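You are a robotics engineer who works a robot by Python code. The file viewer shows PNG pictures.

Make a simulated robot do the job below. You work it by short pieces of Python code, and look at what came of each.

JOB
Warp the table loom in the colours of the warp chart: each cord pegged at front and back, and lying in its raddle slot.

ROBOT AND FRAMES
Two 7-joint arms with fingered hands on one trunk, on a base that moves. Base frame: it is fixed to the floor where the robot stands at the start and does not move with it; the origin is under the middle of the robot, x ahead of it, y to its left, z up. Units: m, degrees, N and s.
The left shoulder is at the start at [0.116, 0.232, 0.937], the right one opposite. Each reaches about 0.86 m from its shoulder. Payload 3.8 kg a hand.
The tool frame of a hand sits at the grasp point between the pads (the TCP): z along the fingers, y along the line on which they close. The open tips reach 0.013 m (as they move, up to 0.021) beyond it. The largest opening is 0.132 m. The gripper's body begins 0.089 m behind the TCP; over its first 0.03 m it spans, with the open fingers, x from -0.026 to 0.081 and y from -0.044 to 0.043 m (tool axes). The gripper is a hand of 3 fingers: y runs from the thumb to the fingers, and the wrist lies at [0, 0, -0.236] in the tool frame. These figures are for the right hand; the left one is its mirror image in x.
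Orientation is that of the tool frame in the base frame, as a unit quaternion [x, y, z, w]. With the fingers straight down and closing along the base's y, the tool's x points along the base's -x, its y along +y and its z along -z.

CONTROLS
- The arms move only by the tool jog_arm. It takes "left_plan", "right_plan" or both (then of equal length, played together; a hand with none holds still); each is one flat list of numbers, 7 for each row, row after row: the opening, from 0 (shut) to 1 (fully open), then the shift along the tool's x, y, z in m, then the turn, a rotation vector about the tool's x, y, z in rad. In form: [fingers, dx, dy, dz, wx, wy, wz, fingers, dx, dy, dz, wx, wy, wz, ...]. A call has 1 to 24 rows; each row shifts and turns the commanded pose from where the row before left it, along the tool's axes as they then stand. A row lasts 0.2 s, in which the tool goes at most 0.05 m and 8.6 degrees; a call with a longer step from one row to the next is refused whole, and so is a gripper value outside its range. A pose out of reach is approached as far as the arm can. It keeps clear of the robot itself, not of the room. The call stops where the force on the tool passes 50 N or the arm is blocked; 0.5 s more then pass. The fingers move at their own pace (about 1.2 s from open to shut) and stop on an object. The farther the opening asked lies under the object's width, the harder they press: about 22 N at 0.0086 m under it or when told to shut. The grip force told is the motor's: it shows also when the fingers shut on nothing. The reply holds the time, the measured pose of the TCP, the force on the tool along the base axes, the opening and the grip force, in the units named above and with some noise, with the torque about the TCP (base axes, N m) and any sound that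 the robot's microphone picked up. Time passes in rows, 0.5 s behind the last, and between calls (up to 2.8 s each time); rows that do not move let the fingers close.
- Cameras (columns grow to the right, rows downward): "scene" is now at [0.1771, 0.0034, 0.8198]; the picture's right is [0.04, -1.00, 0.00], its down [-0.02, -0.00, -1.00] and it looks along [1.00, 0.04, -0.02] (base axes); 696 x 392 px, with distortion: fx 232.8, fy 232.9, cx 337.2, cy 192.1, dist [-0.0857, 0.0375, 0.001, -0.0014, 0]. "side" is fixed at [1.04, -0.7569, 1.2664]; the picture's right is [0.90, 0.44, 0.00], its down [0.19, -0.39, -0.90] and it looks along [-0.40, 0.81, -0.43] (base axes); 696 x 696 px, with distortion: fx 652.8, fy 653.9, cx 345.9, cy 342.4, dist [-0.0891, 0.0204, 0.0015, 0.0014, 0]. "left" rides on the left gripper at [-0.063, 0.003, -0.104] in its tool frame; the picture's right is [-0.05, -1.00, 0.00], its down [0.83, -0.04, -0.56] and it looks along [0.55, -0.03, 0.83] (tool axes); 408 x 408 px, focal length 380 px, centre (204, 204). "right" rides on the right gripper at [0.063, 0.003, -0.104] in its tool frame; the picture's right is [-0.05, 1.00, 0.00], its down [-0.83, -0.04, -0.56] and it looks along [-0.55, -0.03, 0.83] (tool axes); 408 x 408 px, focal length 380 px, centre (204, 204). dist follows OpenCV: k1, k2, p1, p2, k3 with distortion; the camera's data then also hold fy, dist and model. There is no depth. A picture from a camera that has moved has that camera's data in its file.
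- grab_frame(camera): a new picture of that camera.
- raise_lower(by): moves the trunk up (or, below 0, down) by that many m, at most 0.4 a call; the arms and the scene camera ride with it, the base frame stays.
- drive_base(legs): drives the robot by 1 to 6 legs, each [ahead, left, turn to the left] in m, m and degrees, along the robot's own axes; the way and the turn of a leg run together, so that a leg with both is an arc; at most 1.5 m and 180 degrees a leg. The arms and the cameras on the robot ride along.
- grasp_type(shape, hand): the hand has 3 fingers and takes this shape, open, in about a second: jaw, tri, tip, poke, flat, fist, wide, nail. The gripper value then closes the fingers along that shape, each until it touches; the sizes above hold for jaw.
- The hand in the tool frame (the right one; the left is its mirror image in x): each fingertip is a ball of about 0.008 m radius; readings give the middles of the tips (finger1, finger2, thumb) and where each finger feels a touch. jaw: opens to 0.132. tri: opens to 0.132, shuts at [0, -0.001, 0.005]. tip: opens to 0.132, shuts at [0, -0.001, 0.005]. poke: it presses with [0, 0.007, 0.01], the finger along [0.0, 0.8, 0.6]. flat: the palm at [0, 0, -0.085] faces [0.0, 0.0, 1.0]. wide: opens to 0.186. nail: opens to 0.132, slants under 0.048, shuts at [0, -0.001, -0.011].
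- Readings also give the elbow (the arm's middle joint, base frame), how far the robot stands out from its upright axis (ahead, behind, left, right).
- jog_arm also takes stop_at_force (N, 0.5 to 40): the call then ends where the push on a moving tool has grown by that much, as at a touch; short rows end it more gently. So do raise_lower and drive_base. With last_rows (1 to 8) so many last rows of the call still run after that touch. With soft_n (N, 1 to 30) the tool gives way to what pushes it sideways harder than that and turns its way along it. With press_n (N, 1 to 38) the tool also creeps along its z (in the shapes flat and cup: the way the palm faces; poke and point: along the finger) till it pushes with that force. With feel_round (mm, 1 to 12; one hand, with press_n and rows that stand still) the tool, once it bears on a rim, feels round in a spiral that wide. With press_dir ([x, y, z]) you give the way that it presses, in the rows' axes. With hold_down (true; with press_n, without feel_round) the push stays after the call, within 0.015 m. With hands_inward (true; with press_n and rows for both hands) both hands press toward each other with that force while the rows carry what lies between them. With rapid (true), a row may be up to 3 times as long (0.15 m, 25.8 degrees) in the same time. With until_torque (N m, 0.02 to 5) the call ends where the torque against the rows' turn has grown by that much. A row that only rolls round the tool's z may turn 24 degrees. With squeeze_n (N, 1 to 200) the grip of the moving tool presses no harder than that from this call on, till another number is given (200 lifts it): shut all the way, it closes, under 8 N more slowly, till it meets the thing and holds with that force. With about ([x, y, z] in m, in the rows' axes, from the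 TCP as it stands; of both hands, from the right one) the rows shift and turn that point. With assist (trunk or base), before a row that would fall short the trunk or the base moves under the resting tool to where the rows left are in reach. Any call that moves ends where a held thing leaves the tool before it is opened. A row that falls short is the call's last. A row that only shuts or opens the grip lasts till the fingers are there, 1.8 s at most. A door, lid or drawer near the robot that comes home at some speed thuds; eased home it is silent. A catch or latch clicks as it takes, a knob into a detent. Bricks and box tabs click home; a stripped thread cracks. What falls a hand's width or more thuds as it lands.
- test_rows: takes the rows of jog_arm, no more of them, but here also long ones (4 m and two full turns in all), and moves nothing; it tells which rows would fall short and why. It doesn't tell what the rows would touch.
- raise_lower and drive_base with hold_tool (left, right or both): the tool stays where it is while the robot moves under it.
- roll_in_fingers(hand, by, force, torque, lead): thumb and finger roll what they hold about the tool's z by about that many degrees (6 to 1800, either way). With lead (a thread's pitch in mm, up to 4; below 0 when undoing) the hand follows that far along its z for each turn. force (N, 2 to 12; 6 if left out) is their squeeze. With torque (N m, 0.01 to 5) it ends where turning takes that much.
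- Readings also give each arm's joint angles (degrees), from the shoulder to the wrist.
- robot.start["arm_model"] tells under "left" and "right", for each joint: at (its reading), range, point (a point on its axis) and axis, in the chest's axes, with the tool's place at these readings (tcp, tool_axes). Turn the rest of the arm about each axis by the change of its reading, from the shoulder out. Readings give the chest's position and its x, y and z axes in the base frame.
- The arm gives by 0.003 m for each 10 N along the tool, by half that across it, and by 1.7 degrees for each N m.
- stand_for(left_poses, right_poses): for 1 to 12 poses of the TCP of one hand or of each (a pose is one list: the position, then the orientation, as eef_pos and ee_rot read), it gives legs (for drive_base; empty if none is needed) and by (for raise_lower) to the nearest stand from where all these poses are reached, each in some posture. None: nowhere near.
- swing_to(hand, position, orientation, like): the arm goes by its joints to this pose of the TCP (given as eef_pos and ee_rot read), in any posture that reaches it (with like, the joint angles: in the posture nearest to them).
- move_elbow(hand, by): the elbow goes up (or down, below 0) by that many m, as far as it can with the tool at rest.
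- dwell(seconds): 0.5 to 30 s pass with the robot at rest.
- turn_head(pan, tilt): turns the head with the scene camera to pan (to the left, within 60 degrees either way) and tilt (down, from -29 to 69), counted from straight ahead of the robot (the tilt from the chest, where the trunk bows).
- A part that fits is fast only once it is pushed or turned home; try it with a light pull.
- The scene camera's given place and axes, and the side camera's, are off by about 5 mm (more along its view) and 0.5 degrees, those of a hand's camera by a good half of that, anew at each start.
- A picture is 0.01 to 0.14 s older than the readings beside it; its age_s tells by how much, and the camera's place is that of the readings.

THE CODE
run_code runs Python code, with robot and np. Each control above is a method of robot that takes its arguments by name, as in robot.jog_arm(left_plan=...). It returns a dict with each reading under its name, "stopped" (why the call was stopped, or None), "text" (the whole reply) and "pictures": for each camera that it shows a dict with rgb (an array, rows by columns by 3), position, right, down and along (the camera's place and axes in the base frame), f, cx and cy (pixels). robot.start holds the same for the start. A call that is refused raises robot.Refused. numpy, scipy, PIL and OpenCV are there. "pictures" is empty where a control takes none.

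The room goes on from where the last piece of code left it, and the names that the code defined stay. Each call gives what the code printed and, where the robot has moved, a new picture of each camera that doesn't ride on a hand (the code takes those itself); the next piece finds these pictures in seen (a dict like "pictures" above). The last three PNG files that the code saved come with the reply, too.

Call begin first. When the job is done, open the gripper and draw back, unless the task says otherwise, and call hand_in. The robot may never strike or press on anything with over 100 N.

Request:
begin()

```text
The code runs in /workdir/runs/start0.
time_s: 0.0
left_eef_pos: [0.5276, 0.1844, 0.9877]
left_ee_rot: [0.0, 1.0, 0.0, 0.0]
left_contact_force: [0.0, -0.1, -0.4]
left_wrist_torque: [0.05, 0.01, -0.03]
left_width: 0.1315
left_grip_force: 0.1
left_shape: jaw
left_fingertips: [[-0.0118, 0.0747, 0.0053], [0.0121, 0.074, 0.0051], [-0.0001, -0.0753, 0.0039]]
left_joint angles: [151.6, 66.8, -74.4, 82.7, -65.4, 115.2, -34.4]
left_elbow: [0.3565, 0.3875, 1.0874]
right_eef_pos: [0.3506, -0.1271, 1.0487]
right_ee_rot: [0.0, 1.0, 0.0, 0.0]
right_contact_force: [0.4, 0.0, -0.8]
right_wrist_torque: [0.0, 0.01, 0.0]
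right_width: 0.1318
right_grip_force: 0.0
right_shape: jaw
right_fingertips: [[0.0121, 0.0745, 0.0048], [-0.0119, 0.0742, 0.0055], [-0.0005, -0.0746, 0.0034]]
right_joint angles: [165.6, 67.4, -67.6, 103.6, 138.5, -115.2, -2.4]
right_elbow: [0.3178, -0.3838, 1.1363]
trunk travel left (down, up): [-0.219, 0.263]
robot x, y, heading: [0.0001, -0.0011, -0.1]
stands out: [0.616, 0.301, 0.458, 0.455]
chest position: [0.0699, 0.0006, 0.9244]
chest axes: [[0.7978, 0.0, -0.603], [0.0, 1.0, 0.0], [0.603, 0.0, 0.7978]]
head pan, tilt: [2.0, 1.0]
at 0 s; pictures: scene, side
```

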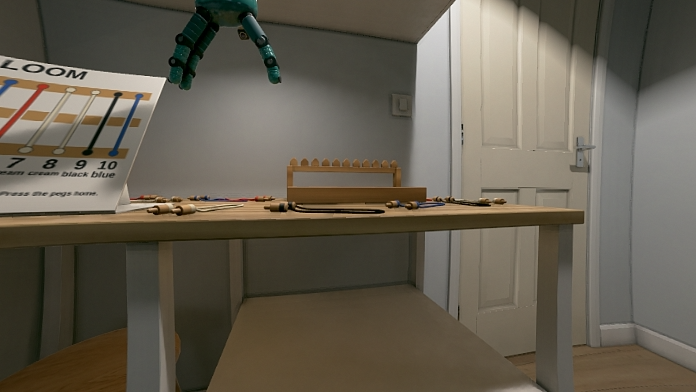

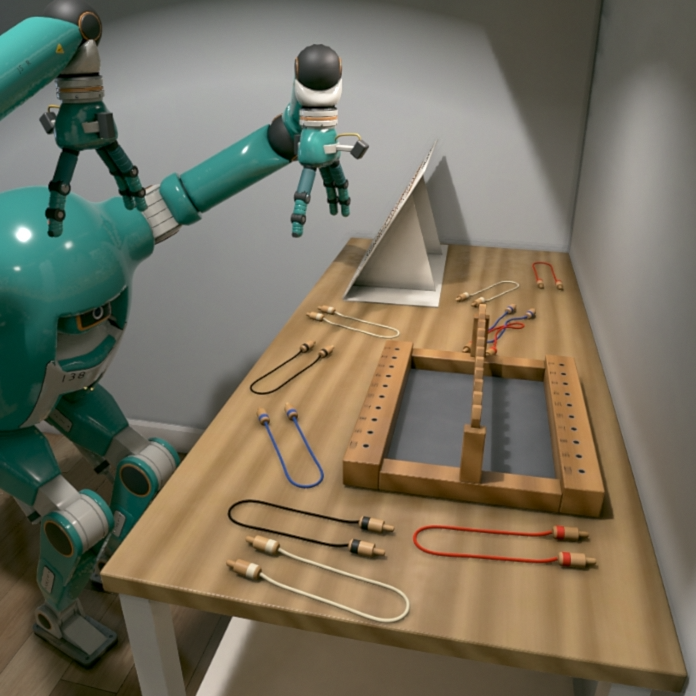

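```python
import numpy as np, json, os
from PIL import Image
print(os.getcwd(), os.listdir('.'))
s=robot.start
print(s.keys())
print(s['arm_model'])
for k,v in s['pictures'].items():
    print(k,{a:(b if a!='rgb' else b.shape) for a,b in v.items()})
for c in ['left','right']:
    r=robot.grab_frame(camera=c)
    print(r.keys())
    p=r['pictures'][c]
    print(c,{a:(b if a!='rgb' else b.shape) for a,b in p.items()})
    Image.fromarray(p['rgb']).resize((816,816),Image.LANCZOS).save(f'{c}.png')
```

```text
/workdir/runs/start0 ['now.json', '.link', '.new', '.mark', '.shown', 'printed.txt', 'pics']
dict_keys(['stopped', 'text', 'time_s', 'left_eef_pos', 'left_ee_rot', 'left_contact_force', 'left_wrist_torque', 'left_width', 'left_grip_force', 'left_shape', 'left_fingertips', 'left_joint angles', 'left_elbow', 'right_eef_pos', 'right_ee_rot', 'right_contact_force', 'right_wrist_torque', 'right_width', 'right_grip_force', 'right_shape', 'right_fingertips', 'right_joint angles', 'right_elbow', 'trunk travel left (down, up)', 'robot x, y, heading', 'stands out', 'chest position', 'chest axes', 'head pan, tilt', 'pictures', 'arm_model'])
{'left': {'at': [151.6, 66.78, -74.44, 82.68, -65.38, 115.16, -34.37], 'range': [[-66.0, 170.0], [-23.0, 147.0], [-147.0, 147.0], [2.0, 144.0], [-164.0, 164.0], [-115.0, 115.0], [-172.0, 172.0]], 'point': [[0.02, 0.1739, 0.0], [0.0297, 0.2316, 0.0366], [0.0595, 0.2856, 0.1111], [0.1324, 0.3874, 0.3012], [0.1555, 0.3357, 0.3833], [0.1861, 0.1846, 0.5143], [0.2192, 0.1846, 0.4705]], 'axis': [[0.0, -0.9553, -0.2955], [-0.8797, -0.1405, 0.4543], [-0.3083, -0.5589, -0.7698], [0.9446, -0.0838, -0.3174], [-0.1512, 0.747, -0.6474], [0.6585, 0.5646, 0.4976], [-0.603, 0.0001, 0.7977]], 'slides': [False, False, False, False, False, False, False], 'tcp':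 [0.3286, 0.1845, 0.3258], 'tool_axes': [[-0.7977, 0.0, -0.603], [0.0001, 1.0, -0.0001], [0.603, -0.0001, -0.7977]]}, 'right': {'at': [165.65, 67.35, -67.56, 103.62, 138.46, -115.17, -2.38], 'range': [[-66.0, 170.0], [-23.0, 147.0], [-147.0, 147.0], [2.0, 144.0], [-164.0, 164.0], [-115.0, 115.0], [-172.0, 172.0]], 'point': [[0.02, -0.1739, 0.0], [0.0251, -0.231, 0.0384], [0.0404, -0.2843, 0.1177], [0.0705, -0.3849, 0.3196], [0.0522, -0.3091, 0.3817], [0.0065, -0.1261, 0.4552], [0.0397, -0.1261, 0.4114]], 'axis': [[0.0, -0.9553, 0.2955], [0.9688, -0.0733, -0.2369], [0.1588, -0.5502, 0.8198], [-0.9681, -0.2498, 0.0199], [-0.2258, 0.9039, 0.3632], [0.7967, -0.0432, 0.6028], [0.6034, 0.0007, -0.7975]], 'slides': [False, False, False, False, False, False, False], 'tcp': [0.1491, -0.126, 0.2668], 'tool_axes': [[-0.7975, 0.0016, -0.6034], [0.0009, 1.0, 0.0015], [0.6034, 0.0007, -0.7975]]}}
scene {'position': array([0.1771, 0.0034, 0.8198]), 'right': array([ 0.0357, -0.9994,  0.    ]), 'down': array([-1.690e-02, -6.000e-04, -9.999e-01]), 'along': array([ 0.9992,  0.0357, -0.0169]), 'f': 232.8, 'cx': 337.2, 'cy': 192.1, 'fy': 232.9, 'dist': array([-0.0857,  0.0375,  0.001 , -0.0014,  0.    ]), 'model': 'radial', 'age_s': 0.023, 'rgb': (392, 696, 3)}
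right {'position': array([ 0.2873, -0.1215,  1.1529]), 'right': array([5.270e-02, 9.986e-01, 2.000e-04]), 'down': array([ 0.8302, -0.044 ,  0.5558]), 'along': array([ 0.555 , -0.0292, -0.8314]), 'f': 380.5, 'cx': 204.0, 'cy': 204.0, 'age_s': 0.049, 'rgb': (408, 408, 3)}
left {'position': array([0.5917, 0.1875, 1.0923]), 'right': array([ 0.0517, -0.9986,  0.0015]), 'down': array([-0.8305, -0.0422,  0.5554]), 'along': array([-0.5545, -0.03  , -0.8316]), 'f': 380.5, 'cx': 204.0, 'cy': 204.0, 'age_s': 0.025, 'rgb': (408, 408, 3)}
side {'position': array([ 1.04  , -0.7569,  1.2664]), 'right': array([0.8973, 0.4415, 0.    ]), 'down': array([ 0.191 , -0.3882, -0.9016]), 'along': array([-0.398 ,  0.8089, -0.4326]), 'f': 652.8, 'cx': 345.9, 'cy': 342.4, 'fy': 653.9, 'dist': array([-0.0891,  0.0204,  0.0015,  0.0014,  0.    ]), 'model': 'radial', 'age_s': 0.029, 'rgb': (696, 696, 3)}
dict_keys(['stopped', 'text', 'taken', 'pictures'])
left {'position': array([0.5917, 0.1875, 1.0923]), 'right': array([ 0.0517, -0.9986,  0.0015]), 'down': array([-0.8305, -0.0422,  0.5554]), 'along': array([-0.5545, -0.03  , -0.8316]), 'f': 380.5, 'cx': 204.0, 'cy': 204.0, 'age_s': 0.025, 'rgb': (408, 408, 3)}
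dict_keys(['stopped', 'text', 'taken', 'pictures'])
right {'position': array([ 0.2873, -0.1215,  1.1529]), 'right': array([5.270e-02, 9.986e-01, 2.000e-04]), 'down': array([ 0.8302, -0.044 ,  0.5558]), 'along': array([ 0.555 , -0.0292, -0.8314]), 'f': 380.5, 'cx': 204.0, 'cy': 204.0, 'age_s': 0.049, 'rgb': (408, 408, 3)}
at 0 s; pictures: left.png, right.png
```

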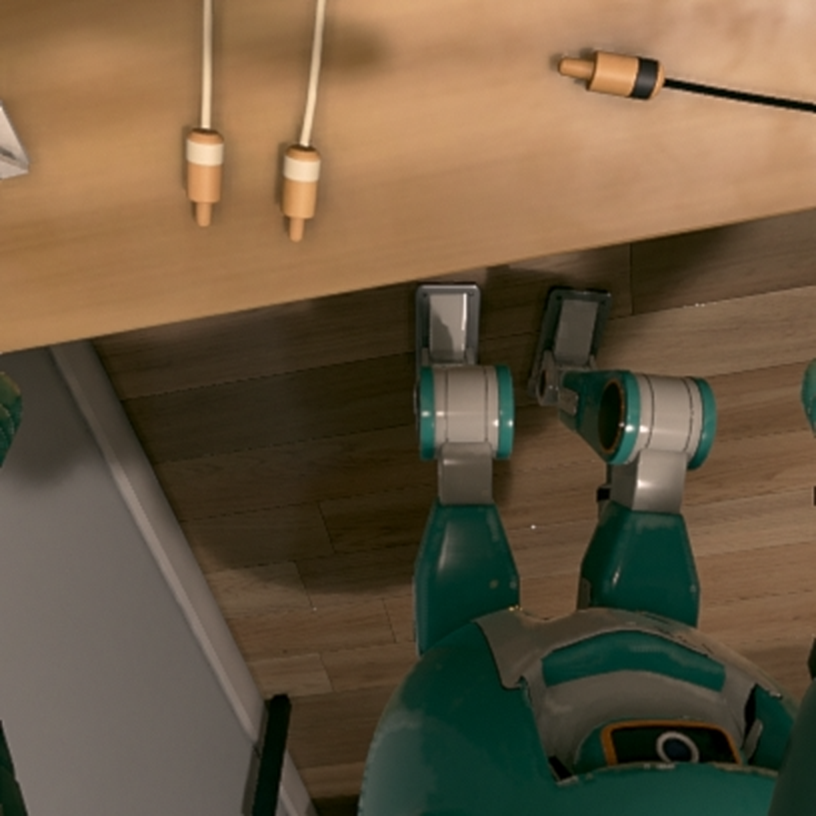

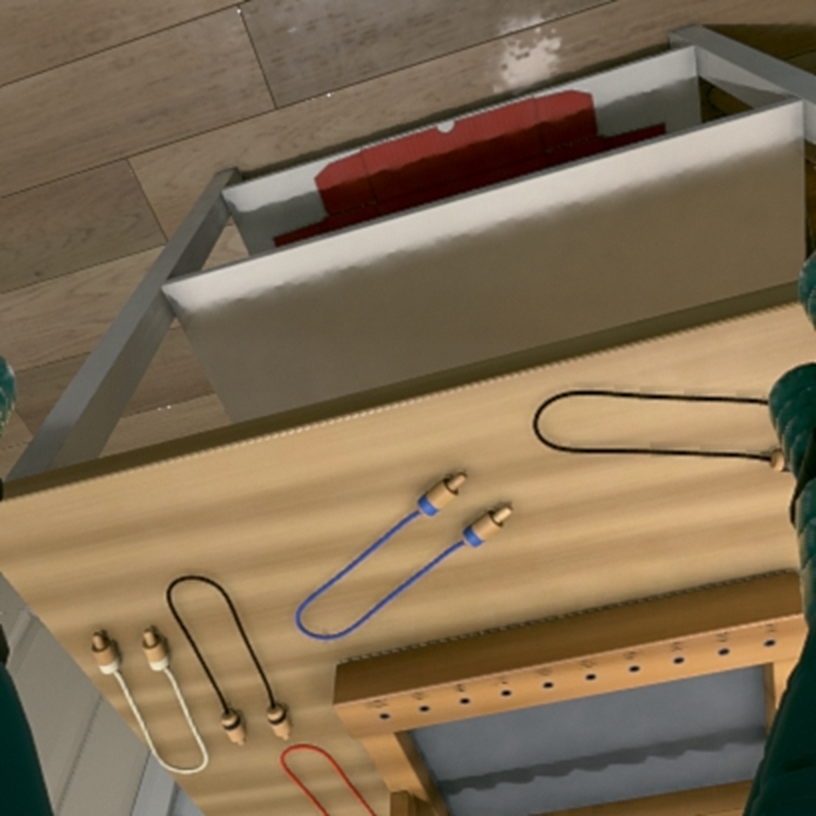

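```python
def save(p,name,scale=2,box=None):
    im=Image.fromarray(p['rgb'])
    if box: im=im.crop(box)
    im=im.resize((int(im.width*scale),int(im.height*scale)),Image.LANCZOS)
    im.save(name)
def grab(c):
    return robot.grab_frame(camera=c)['pictures'][c]
r=robot.turn_head(pan=50,tilt=-10)
print(r['text'])
p=grab('scene'); save(p,'a.png',2); P_chart0=p
r=robot.turn_head(pan=0,tilt=-29)
p=grab('scene'); save(p,'b.png',1.5)
print({a:b for a,b in p.items() if a!='rgb'})
```

```text
time_s: 1.4
left_eef_pos: [0.5276, 0.1844, 0.9877]
left_ee_rot: [0.0, 1.0, 0.0, 0.0]
left_contact_force: [-1.5, -0.4, 0.0]
left_wrist_torque: [0.02, 0.0, 0.01]
left_width: 0.1315
left_grip_force: 0.0
left_shape: jaw
left_fingertips: [[-0.0118, 0.0747, 0.0053], [0.0121, 0.074, 0.0051], [-0.0001, -0.0753, 0.0039]]
left_joint angles: [151.6, 66.8, -74.4, 82.7, -65.4, 115.2, -34.4]
left_elbow: [0.3565, 0.3875, 1.0874]
right_eef_pos: [0.3506, -0.1271, 1.0487]
right_ee_rot: [0.0, 1.0, 0.0, 0.0]
right_contact_force: [0.0, 0.1, 0.2]
right_wrist_torque: [-0.01, 0.04, -0.04]
right_width: 0.1318
right_grip_force: 0.1
right_shape: jaw
right_fingertips: [[0.0121, 0.0745, 0.0048], [-0.0119, 0.0742, 0.0055], [-0.0005, -0.0746, 0.0034]]
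right_joint angles: [165.6, 67.4, -67.6, 103.6, 138.5, -115.2, -2.4]
right_elbow: [0.3178, -0.3838, 1.1363]
trunk travel left (down, up): [-0.219, 0.263]
robot x, y, heading: [0.0001, -0.0011, -0.1]
stands out: [0.616, 0.301, 0.458, 0.455]
chest position: [0.0699, 0.0006, 0.9244]
chest axes: [[0.7978, 0.0, -0.603], [0.0, 1.0, 0.0], [0.603, 0.0, 0.7978]]
head pan, tilt: [34.3, 22.9]
cut short: leg 1
{'position': array([ 1.791e-01, -1.000e-04,  7.829e-01]), 'right': array([-0.0011, -1.    ,  0.    ]), 'down': array([-3.895e-01,  4.000e-04, -9.210e-01]), 'along': array([ 0.921 , -0.001 , -0.3895]), 'f': 232.8, 'cx': 337.2, 'cy': 192.1, 'fy': 232.9, 'dist': array([-0.0857,  0.0375,  0.001 , -0.0014,  0.    ]), 'model': 'radial', 'age_s': 0.043}
at 3 s; pictures: scene, side, a.png, b.png
```

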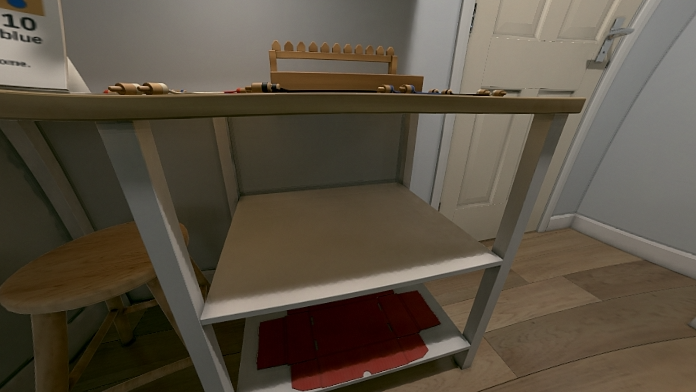

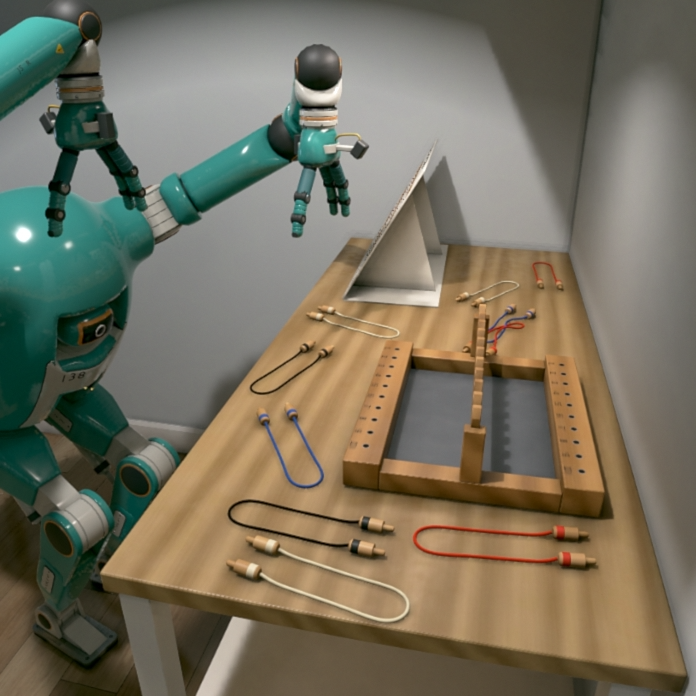

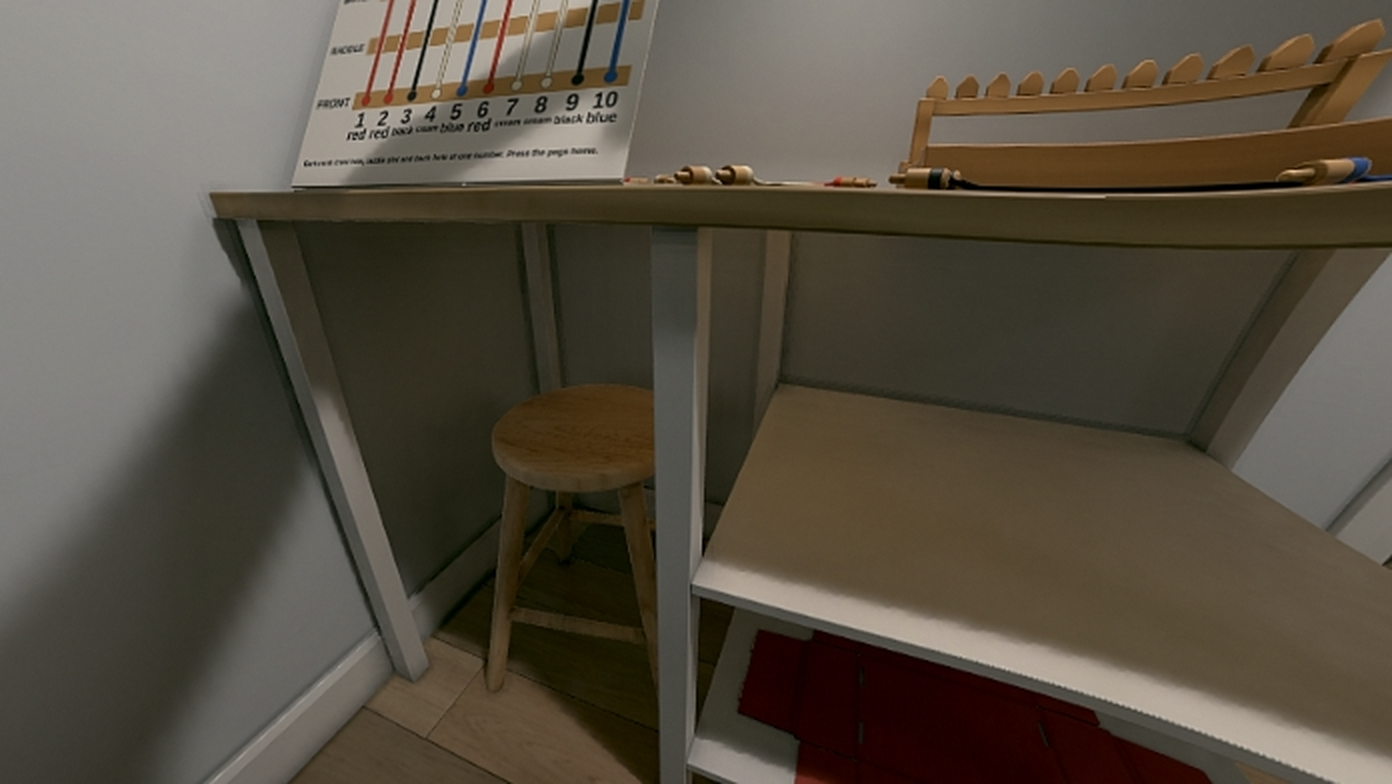

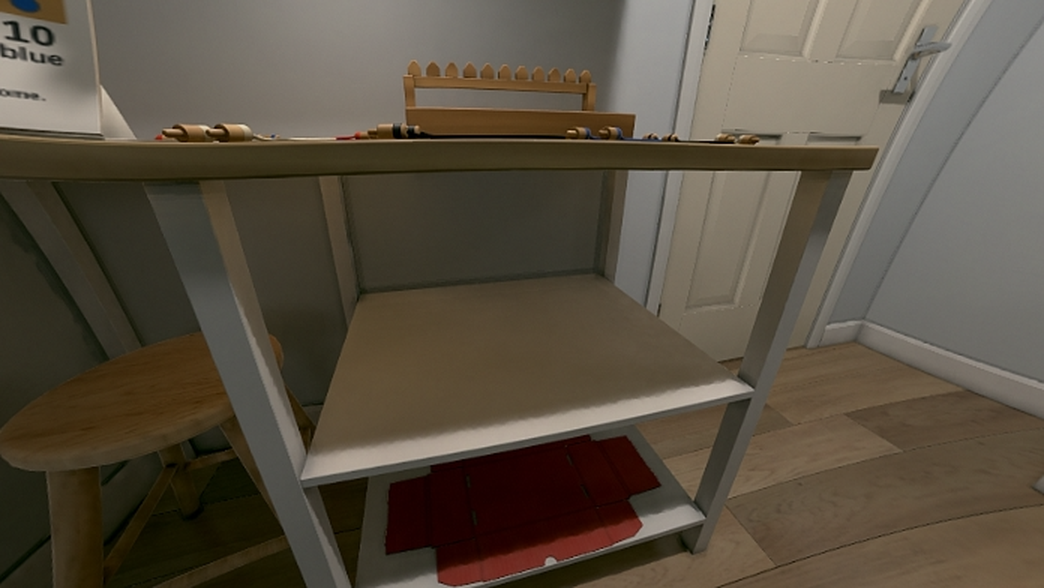

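```python
r=robot.raise_lower(by=0.2,hold_tool='both')
print(r['text'])
r=robot.turn_head(pan=0,tilt=-29)
print(r['head pan, tilt'])
p=grab('scene'); save(p,'b.png',2)
print({a:b for a,b in p.items() if a!='rgb'})
```

```text
time_s: 6.4
left_eef_pos: [0.5301, 0.1848, 0.987]
left_ee_rot: [0.0, 1.0, 0.0, -0.001]
left_contact_force: [0.2, -0.1, 0.4]
left_wrist_torque: [0.02, -0.03, 0.0]
left_width: 0.1315
left_grip_force: 0.1
left_shape: jaw
left_fingertips: [[-0.0118, 0.0747, 0.0053], [0.0121, 0.074, 0.0051], [-0.0001, -0.0753, 0.0039]]
left_joint angles: [119.6, 65.0, -85.3, 93.5, -73.4, 88.1, -36.4]
left_elbow: [0.3314, 0.4092, 1.2257]
right_eef_pos: [0.3492, -0.1268, 1.0478]
right_ee_rot: [0.0, 1.0, 0.0, -0.001]
right_contact_force: [0.4, -0.4, -0.2]
right_wrist_torque: [0.01, -0.01, -0.02]
right_width: 0.1318
right_grip_force: 0.1
right_shape: jaw
right_fingertips: [[0.0121, 0.0745, 0.0048], [-0.0119, 0.0742, 0.0055], [-0.0005, -0.0746, 0.0034]]
right_joint angles: [133.4, 70.8, -80.6, 126.4, 120.0, -87.5, -6.2]
right_elbow: [0.2892, -0.4182, 1.2824]
trunk travel left (down, up): [-0.419, 0.063]
robot x, y, heading: [0.0001, -0.0011, -0.1]
stands out: [0.617, 0.28, 0.481, 0.485]
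chest position: [0.028, -0.0005, 1.1199]
chest axes: [[0.931, 0.0, -0.365], [0.0, 1.0, 0.0], [0.365, 0.0, 0.931]]
head pan, tilt: [-0.1, 22.9]
[-0.1, 0.1]
{'position': array([ 1.9490e-01, -1.0000e-04,  1.0267e+00]), 'right': array([-0.0013, -1.    ,  0.    ]), 'down': array([-0.0014,  0.    , -1.    ]), 'along': array([ 1.    , -0.0013, -0.0014]), 'f': 232.8, 'cx': 337.2, 'cy': 192.1, 'fy': 232.9, 'dist': array([-0.0857,  0.0375,  0.001 , -0.0014,  0.    ]), 'model': 'radial', 'age_s': 0.034}
at 8 s; pictures: scene, side, b.png
```

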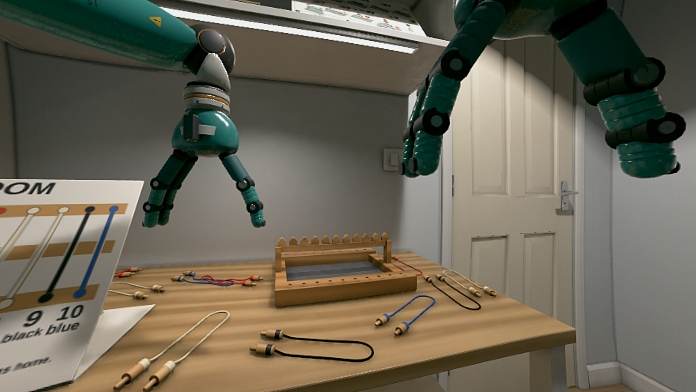

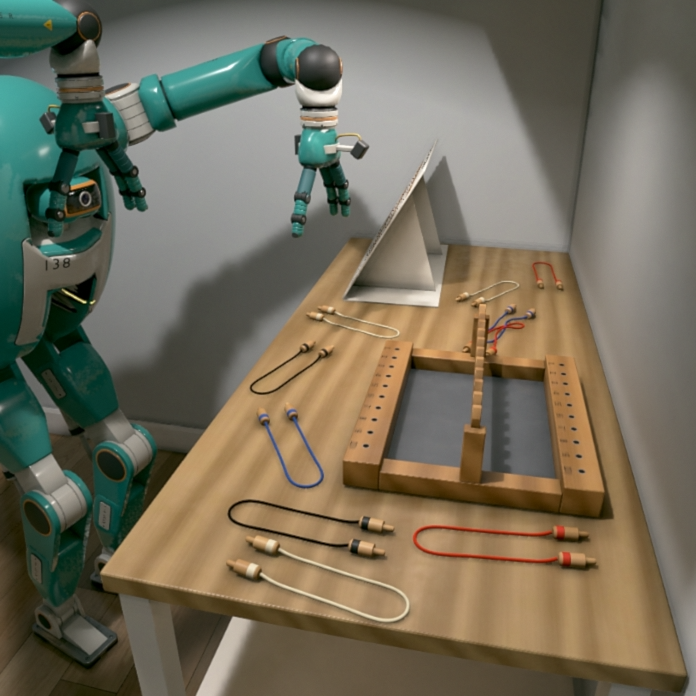

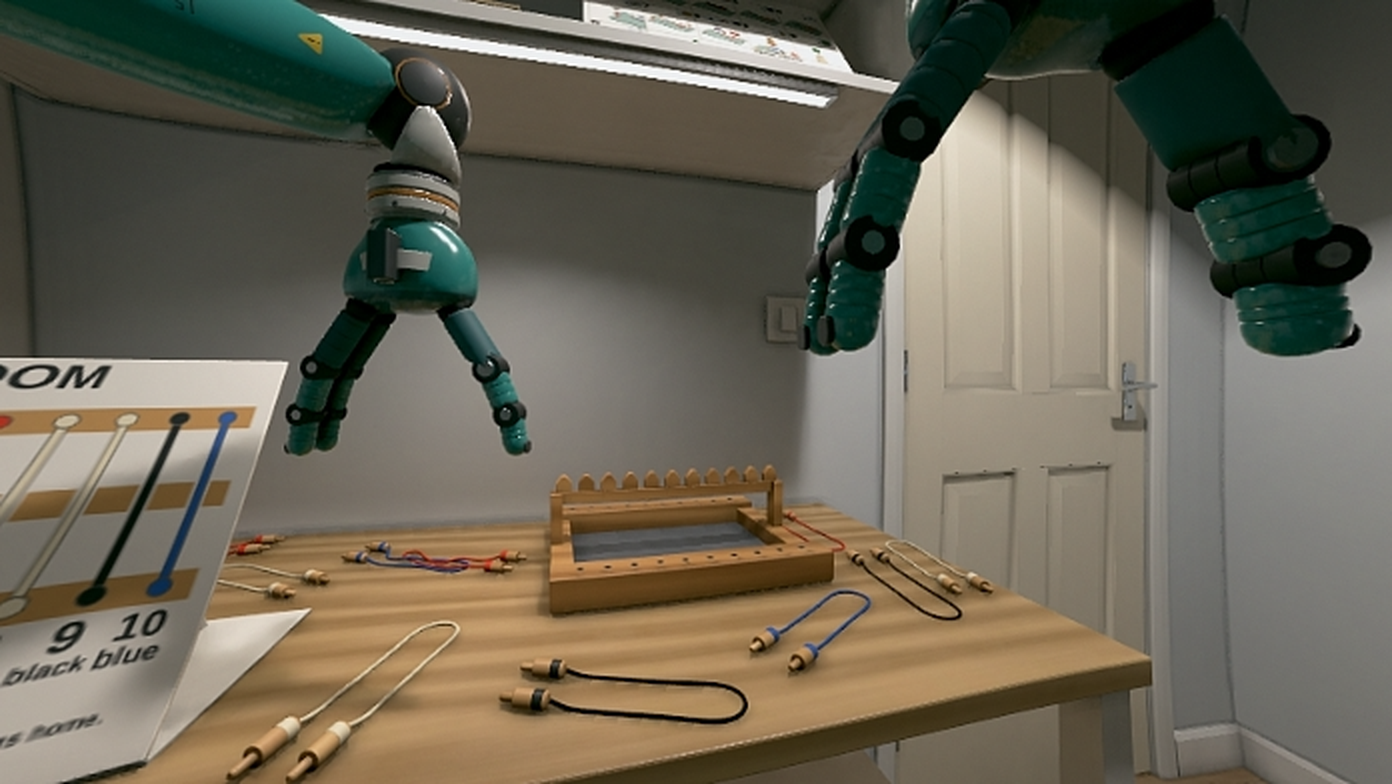

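```python
lib = r'''
import numpy as np, cv2
from PIL import Image, ImageDraw
from scipy.spatial.transform import Rotation as Rot
np.set_printoptions(precision=4,suppress=True,linewidth=160)
def Kd(p):
    K=np.array([[p['f'],0,p['cx']],[0,p.get('fy',p['f']),p['cy']],[0,0,1.]])
    d=np.array(p.get('dist',np.zeros(5)),float)
    return K,d
def ray(p,u,v):
    K,d=Kd(p)
    x,y=cv2.undistortPointsIter(np.array([[[u,v]]],float),K,d,None,None,(cv2.TERM_CRITERIA_COUNT|cv2.TERM_CRITERIA_EPS,50,1e-9))[0,0]
    w=np.array(p['along'])+x*np.array(p['right'])+y*np.array(p['down'])
    return np.array(p['position'],float),w/np.linalg.norm(w)
def onz(p,u,v,z):
    o,w=ray(p,u,v); return o+w*(z-o[2])/w[2]
def proj(p,X):
    X=np.atleast_2d(np.array(X,float))-p['position']
    c=np.stack([X@p['right'],X@p['down'],X@p['along']],1)
    K,d=Kd(p)
    uv,_=cv2.projectPoints(c,np.zeros(3),np.zeros(3),K,d)
    uv=uv[:,0]
    return uv[0] if len(uv)==1 else uv
def tri(obs):
    A=np.zeros((3,3));b=np.zeros(3);rs=[]
    for p,u,v in obs:
        o,w=ray(p,u,v);M=np.eye(3)-np.outer(w,w);A+=M;b+=M@o;rs.append((o,M))
    X=np.linalg.solve(A,b)
    return X,[round(float(np.linalg.norm(M@(X-o))),4) for o,M in rs]
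def save(p,name,scale=2,box=None,marks=None,grid=0):
    im=Image.fromarray(p['rgb'] if isinstance(p,dict) else p)
    x0=y0=0
    if box:
        box=[int(round(b)) for b in box]; im=im.crop(box); x0,y0=box[:2]
    w,h=im.size
    im=im.resize((int(w*scale),int(h*scale)),Image.BICUBIC)
    d=ImageDraw.Draw(im)
    if grid:
        for x in range((x0//grid+1)*grid,x0+w,grid):
            X=(x-x0+.5)*scale; d.line([X,0,X,8],fill=(255,255,0)); d.text((X+2,8),str(x),fill=(255,255,0))
            for y in range((y0//grid+1)*grid,y0+h,grid):
                Y=(y-y0+.5)*scale; d.point([X,Y],fill=(0,255,255)); d.point([X+1,Y],fill=(0,255,255));d.point([X,Y+1],fill=(0,255,255));d.point([X+1,Y+1],fill=(0,255,255))
        for y in range((y0//grid+1)*grid,y0+h,grid):
            Y=(y-y0+.5)*scale; d.line([0,Y,8,Y],fill=(255,255,0)); d.text((10,Y-5),str(y),fill=(255,255,0))
    if marks is not None:
        for m in marks:
            X=(m[0]-x0+.5)*scale;Y=(m[1]-y0+.5)*scale
            d.line([X-4,Y,X+4,Y],fill=(0,255,0));d.line([X,Y-4,X,Y+4],fill=(0,255,0))
    if name: im.save(name)
    return im
def grab(c):
    return robot.grab_frame(camera=c)['pictures'][c]
'''
open('lib1.py','w').write(lib); exec(lib)
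S0=robot.start['pictures']['scene']; SD=robot.start['pictures']['side']; S1=p; R0=robot.start['pictures']['right']; L0=robot.start['pictures']['left']
print('table near right corner',tri([(S0,584,211),(S1,575.5,328.5),(SD,101,573)]))
print('shelf back corner',tri([(S0,418,42),(S1,408,95)]))
print('loom front right top',tri([(S0,426,187.5),(S1,417,276),(SD,344,460)]))
print('loom front left top',tri([(S0,287,187.5),(S1,275.5,291),(SD,386,341)]))
save(SD,'a.png',3,(320,280,620,530),grid=20)
save(S1,'b.png',4,(150,210,520,392),grid=20)
```

```text
table near right corner (array([ 0.6018, -0.4368,  0.7776]), [0.0024, 0.0014, 0.0036])
shelf back corner (array([ 1.1118, -0.2906,  1.4171]), [0.0035, 0.0035])
loom front right top (array([ 0.7635, -0.2001,  0.8188]), [0.0029, 0.0018, 0.0014])
loom front left top (array([0.6773, 0.1286, 0.8169]), [0.0047, 0.0009, 0.0055])
at 8 s; pictures: a.png, b.png
```

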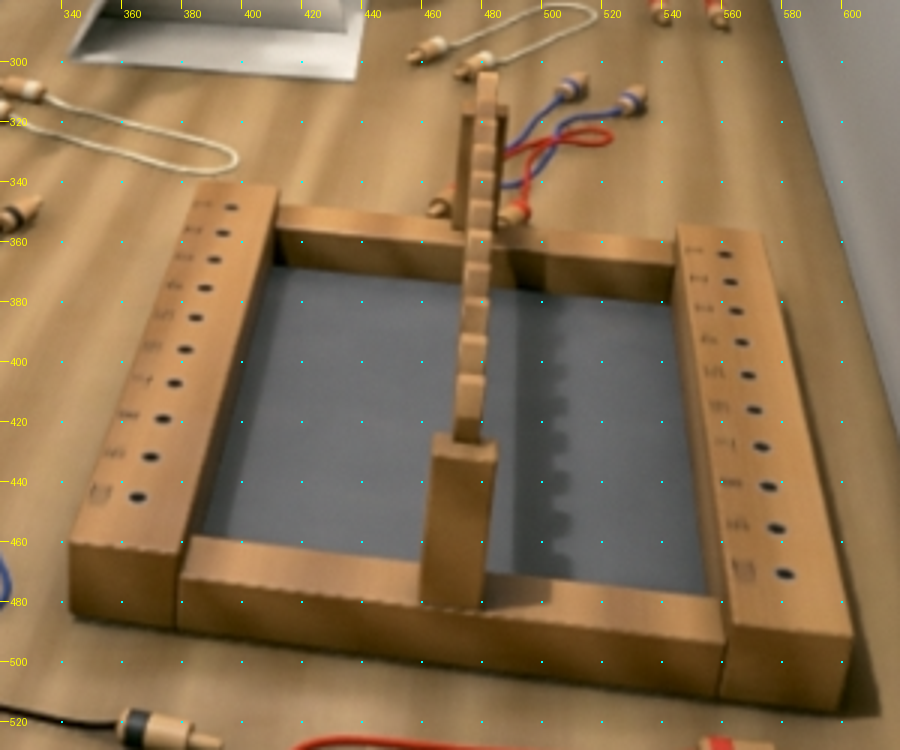

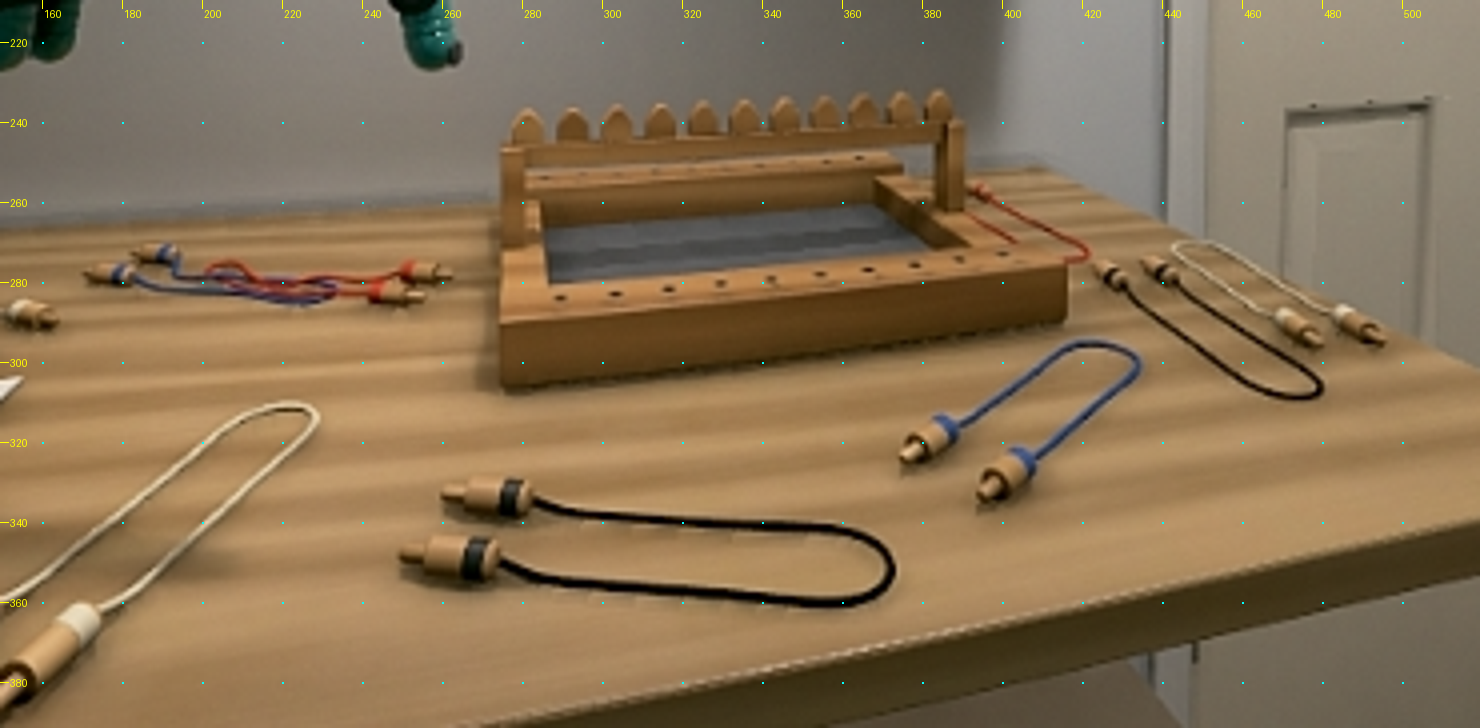

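```python
fr=[(396.5,348.5),(393.7,357),(391,366),(388,375.3),(384.7,385.3),(381.3,396),(377.6,407),(373.7,419),(369.6,431.6),(365.3,445.2)]
bk=[(561,364.3),(563,373.3),(565,383),(566.7,393.5),(568.8,404.5),(571,416),(573.3,428.3),(575.7,441.7),(578.3,455.5),(581.2,470.7)]
F=np.array([onz(SD,*q,0.818) for q in fr]);B=np.array([onz(SD,*q,0.818) for q in bk])
print(F);print(B);print(np.linalg.norm(np.diff(F,axis=0),axis=1),np.linalg.norm(F-B,axis=1))
d=F[0]-F[-1];print(np.degrees(np.arctan2(d[1],d[0])))
# top view
def topview(p,z,xr,yr,res=0.001):
    xs=np.arange(xr[1],xr[0],-res);ys=np.arange(yr[1],yr[0],-res)
    X,Y=np.meshgrid(xs,ys,indexing='ij')
    P=np.stack([X.ravel(),Y.ravel(),np.full(X.size,z)],1)
    uv=proj(p,P).reshape(X.shape+(2,)).astype(np.float32)
    return cv2.remap(p['rgb'],uv[...,0],uv[...,1],cv2.INTER_CUBIC)
tv=topview(SD,0.785,(0.3,1.2),(-0.5,0.9))
Image.fromarray(tv).save('a.png')
r=robot.turn_head(pan=40,tilt=10); print(r['head pan, tilt'])
S2=grab('scene'); save(S2,'b.png',3,(100,80,500,392))
print('shelf front', onz(S1,448,41,1.417), onz(S1,200,3,1.417))
```

```text
[[ 0.7079  0.0967  0.818 ]
 [ 0.7151  0.0677  0.818 ]
 [ 0.7227  0.0388  0.818 ]
 [ 0.7299  0.0104  0.818 ]
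 [ 0.7372 -0.0186  0.818 ]
 [ 0.7446 -0.0478  0.818 ]
 [ 0.7516 -0.0762  0.818 ]
 [ 0.759  -0.1053  0.818 ]
 [ 0.7662 -0.134   0.818 ]
 [ 0.7737 -0.1631  0.818 ]]
[[ 0.9495  0.1561  0.818 ]
 [ 0.957   0.1283  0.818 ]
 [ 0.9645  0.0998  0.818 ]
 [ 0.9717  0.0704  0.818 ]
 [ 0.9791  0.0415  0.818 ]
 [ 0.9865  0.0131  0.818 ]
 [ 0.9938 -0.0156  0.818 ]
 [ 1.0012 -0.0449  0.818 ]
 [ 1.0085 -0.0732  0.818 ]
 [ 1.0161 -0.1022  0.818 ]]
[0.0299 0.0299 0.0293 0.0299 0.0301 0.0293 0.03   0.0296 0.03  ] [0.2488 0.2494 0.2494 0.2491 0.2493 0.2494 0.2497 0.2497 0.2499 0.25  ]
104.21727182801803
[39.9, 9.9]
shelf front [ 0.7703 -0.288   1.417 ] [0.6531 0.2819 1.417 ]
at 9 s; pictures: scene, side, a.png, b.png
```

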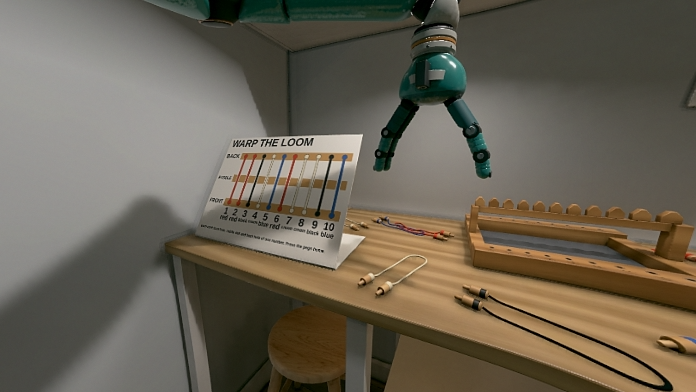

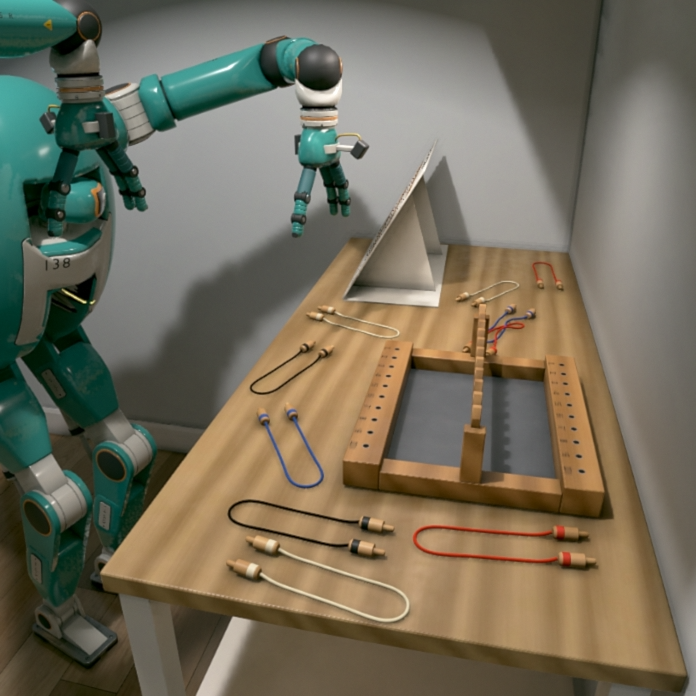

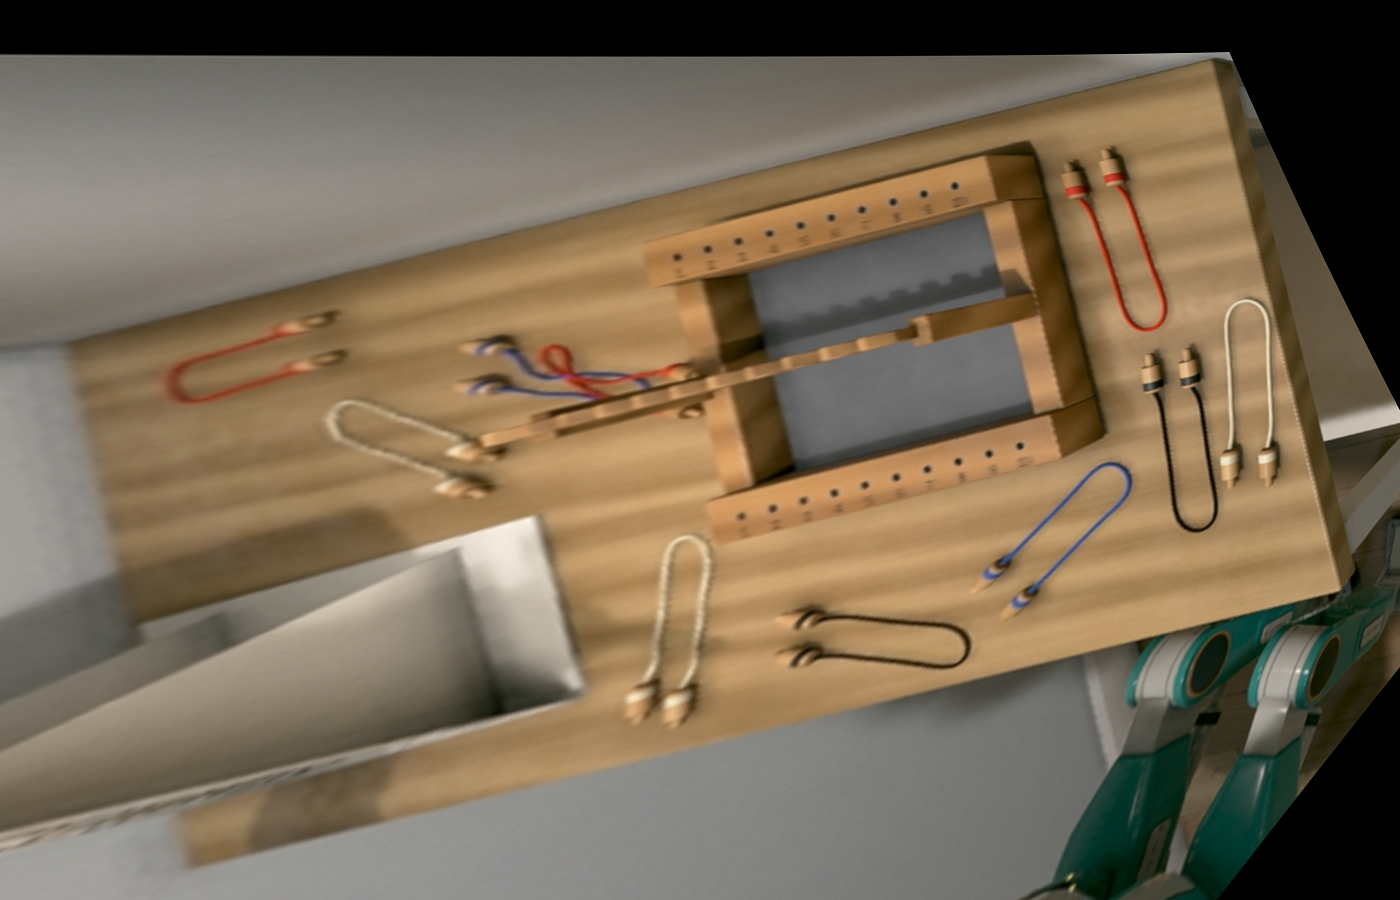

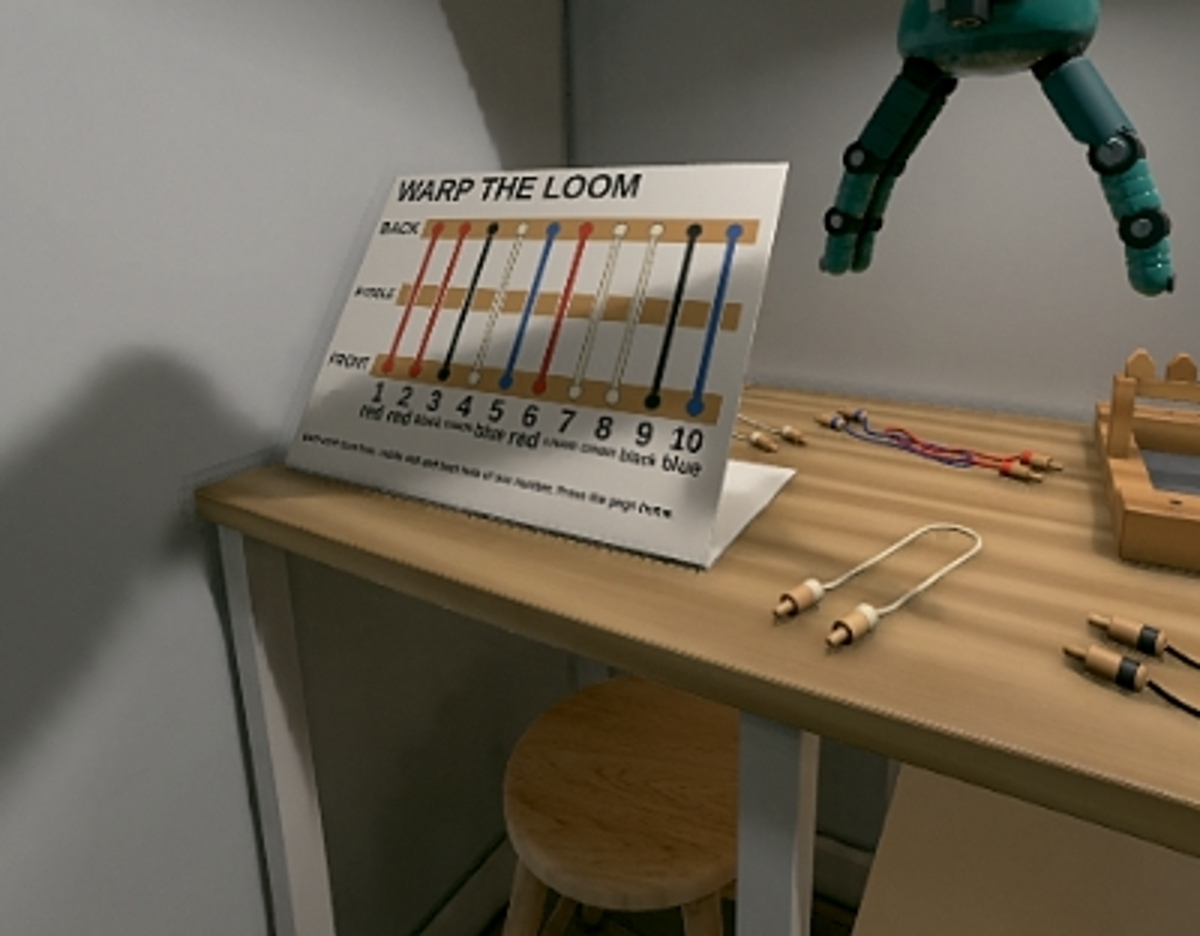

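```python
import time
r=robot.turn_head(pan=0,tilt=0)
ims=[]
for sh in ['tri','tip','nail','jaw']:
    r=robot.grasp_type(shape=sh,hand='right')
    print(sh,r['right_fingertips'],r['right_width'])
    for o in [0.3,0.14]:
        r=robot.jog_arm(right_plan=[o,0,0,0,0,0,0])
        print('  ',o,r['right_fingertips'],r['right_width'])
    a=grab('scene');b=grab('right');c=grab('side')
    ims.append(np.hstack([a['rgb'][:300,396:696],np.array(Image.fromarray(b['rgb']).resize((300,300))),np.array(Image.fromarray(c['rgb'][90:260,0:170]).resize((300,300),Image.BICUBIC))]))
Image.fromarray(np.vstack(ims)).save('a.png')
print(r['text'])
```

```text
tri [[0.0121, 0.0745, 0.0048], [-0.0119, 0.0742, 0.0055], [-0.0005, -0.0746, 0.0034]] 0.1318
   0.3 [[0.012, 0.0266, 0.0049], [-0.0112, 0.0272, 0.0053], [-0.0007, -0.0283, 0.004]] 0.0396
   0.14 [[0.0118, 0.0163, 0.0054], [-0.0117, 0.0165, 0.0053], [-0.0002, -0.0171, 0.0042]] 0.0185
tip [[0.0122, 0.0709, 0.0064], [-0.0126, 0.0714, 0.006], [0.0003, -0.0747, 0.0057]] 0.1317
   0.3 [[0.0117, 0.0262, 0.0054], [-0.0122, 0.026, 0.0052], [-0.0001, -0.0281, 0.0045]] 0.0382
   0.14 [[0.0117, 0.0164, 0.0052], [-0.0124, 0.0165, 0.0054], [0.0007, -0.0167, 0.0043]] 0.0184
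nail [[0.0115, 0.0724, 0.0065], [-0.012, 0.0718, 0.0058], [-0.0004, -0.0741, 0.0053]] 0.1311
   0.3 [[0.0118, 0.0268, -0.0112], [-0.012, 0.0272, -0.0112], [-0.0002, -0.0299, -0.0123]] 0.0396
   0.14 [[0.0121, 0.0165, -0.0112], [-0.0121, 0.0162, -0.011], [0.0004, -0.0183, -0.0122]] 0.0172
jaw [[0.012, 0.0692, 0.0056], [-0.0127, 0.0692, 0.0064], [-0.0005, -0.0737, 0.004]] 0.1241
   0.3 [[0.0118, 0.0275, 0.005], [-0.0112, 0.0268, 0.0049], [0.0003, -0.0295, 0.0037]] 0.0385
   0.14 [[0.0115, 0.017, 0.0051], [-0.0121, 0.0167, 0.0057], [-0.0004, -0.0173, 0.0039]] 0.0194
time_s: 29.6
left_eef_pos: [0.53, 0.1857, 0.9872]
left_ee_rot: [0.0, 1.0, 0.0, 0.0]
left_contact_force: [-0.6, 0.8, -0.4]
left_mean force: [-0.04, 0.06, -0.04]
left_wrist_torque: [0.0, 0.02, 0.0]
left_width: 0.1315
left_grip_force: 0.1
left_shape: jaw
left_fingertips: [[-0.0118, 0.0747, 0.0053], [0.0121, 0.074, 0.0051], [-0.0001, -0.0753, 0.0039]]
left_joint angles: [119.7, 65.0, -85.2, 93.6, -73.4, 88.2, -36.3]
left_elbow: [0.3299, 0.4068, 1.2265]
right_eef_pos: [0.351, -0.1259, 1.0489]
right_ee_rot: [0.0, 1.0, 0.0, 0.0]
right_contact_force: [0.0, -0.1, 0.2]
right_mean force: [0.04, 0.1, -0.04]
right_wrist_torque: [0.01, -0.02, 0.03]
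right_width: 0.0194
right_grip_force: 0.0
right_shape: jaw
right_fingertips: [[0.0115, 0.017, 0.0051], [-0.0121, 0.0167, 0.0057], [-0.0004, -0.0173, 0.0039]]
right_joint angles: [133.5, 70.8, -80.5, 126.4, 120.0, -87.5, -6.2]
right_elbow: [0.29, -0.4183, 1.2814]
right joints allow a turn about the tool's z of: [190.0, -180.0]
trunk travel left (down, up): [-0.419, 0.063]
robot x, y, heading: [0.0001, -0.0011, -0.1]
stands out: [0.616, 0.28, 0.481, 0.485]
chest position: [0.028, -0.0005, 1.1199]
chest axes: [[0.931, 0.0, -0.365], [0.0, 1.0, 0.0], [0.365, 0.0, 0.931]]
head pan, tilt: [-0.1, 0.0]
at 30 s; pictures: scene, side, a.png
```

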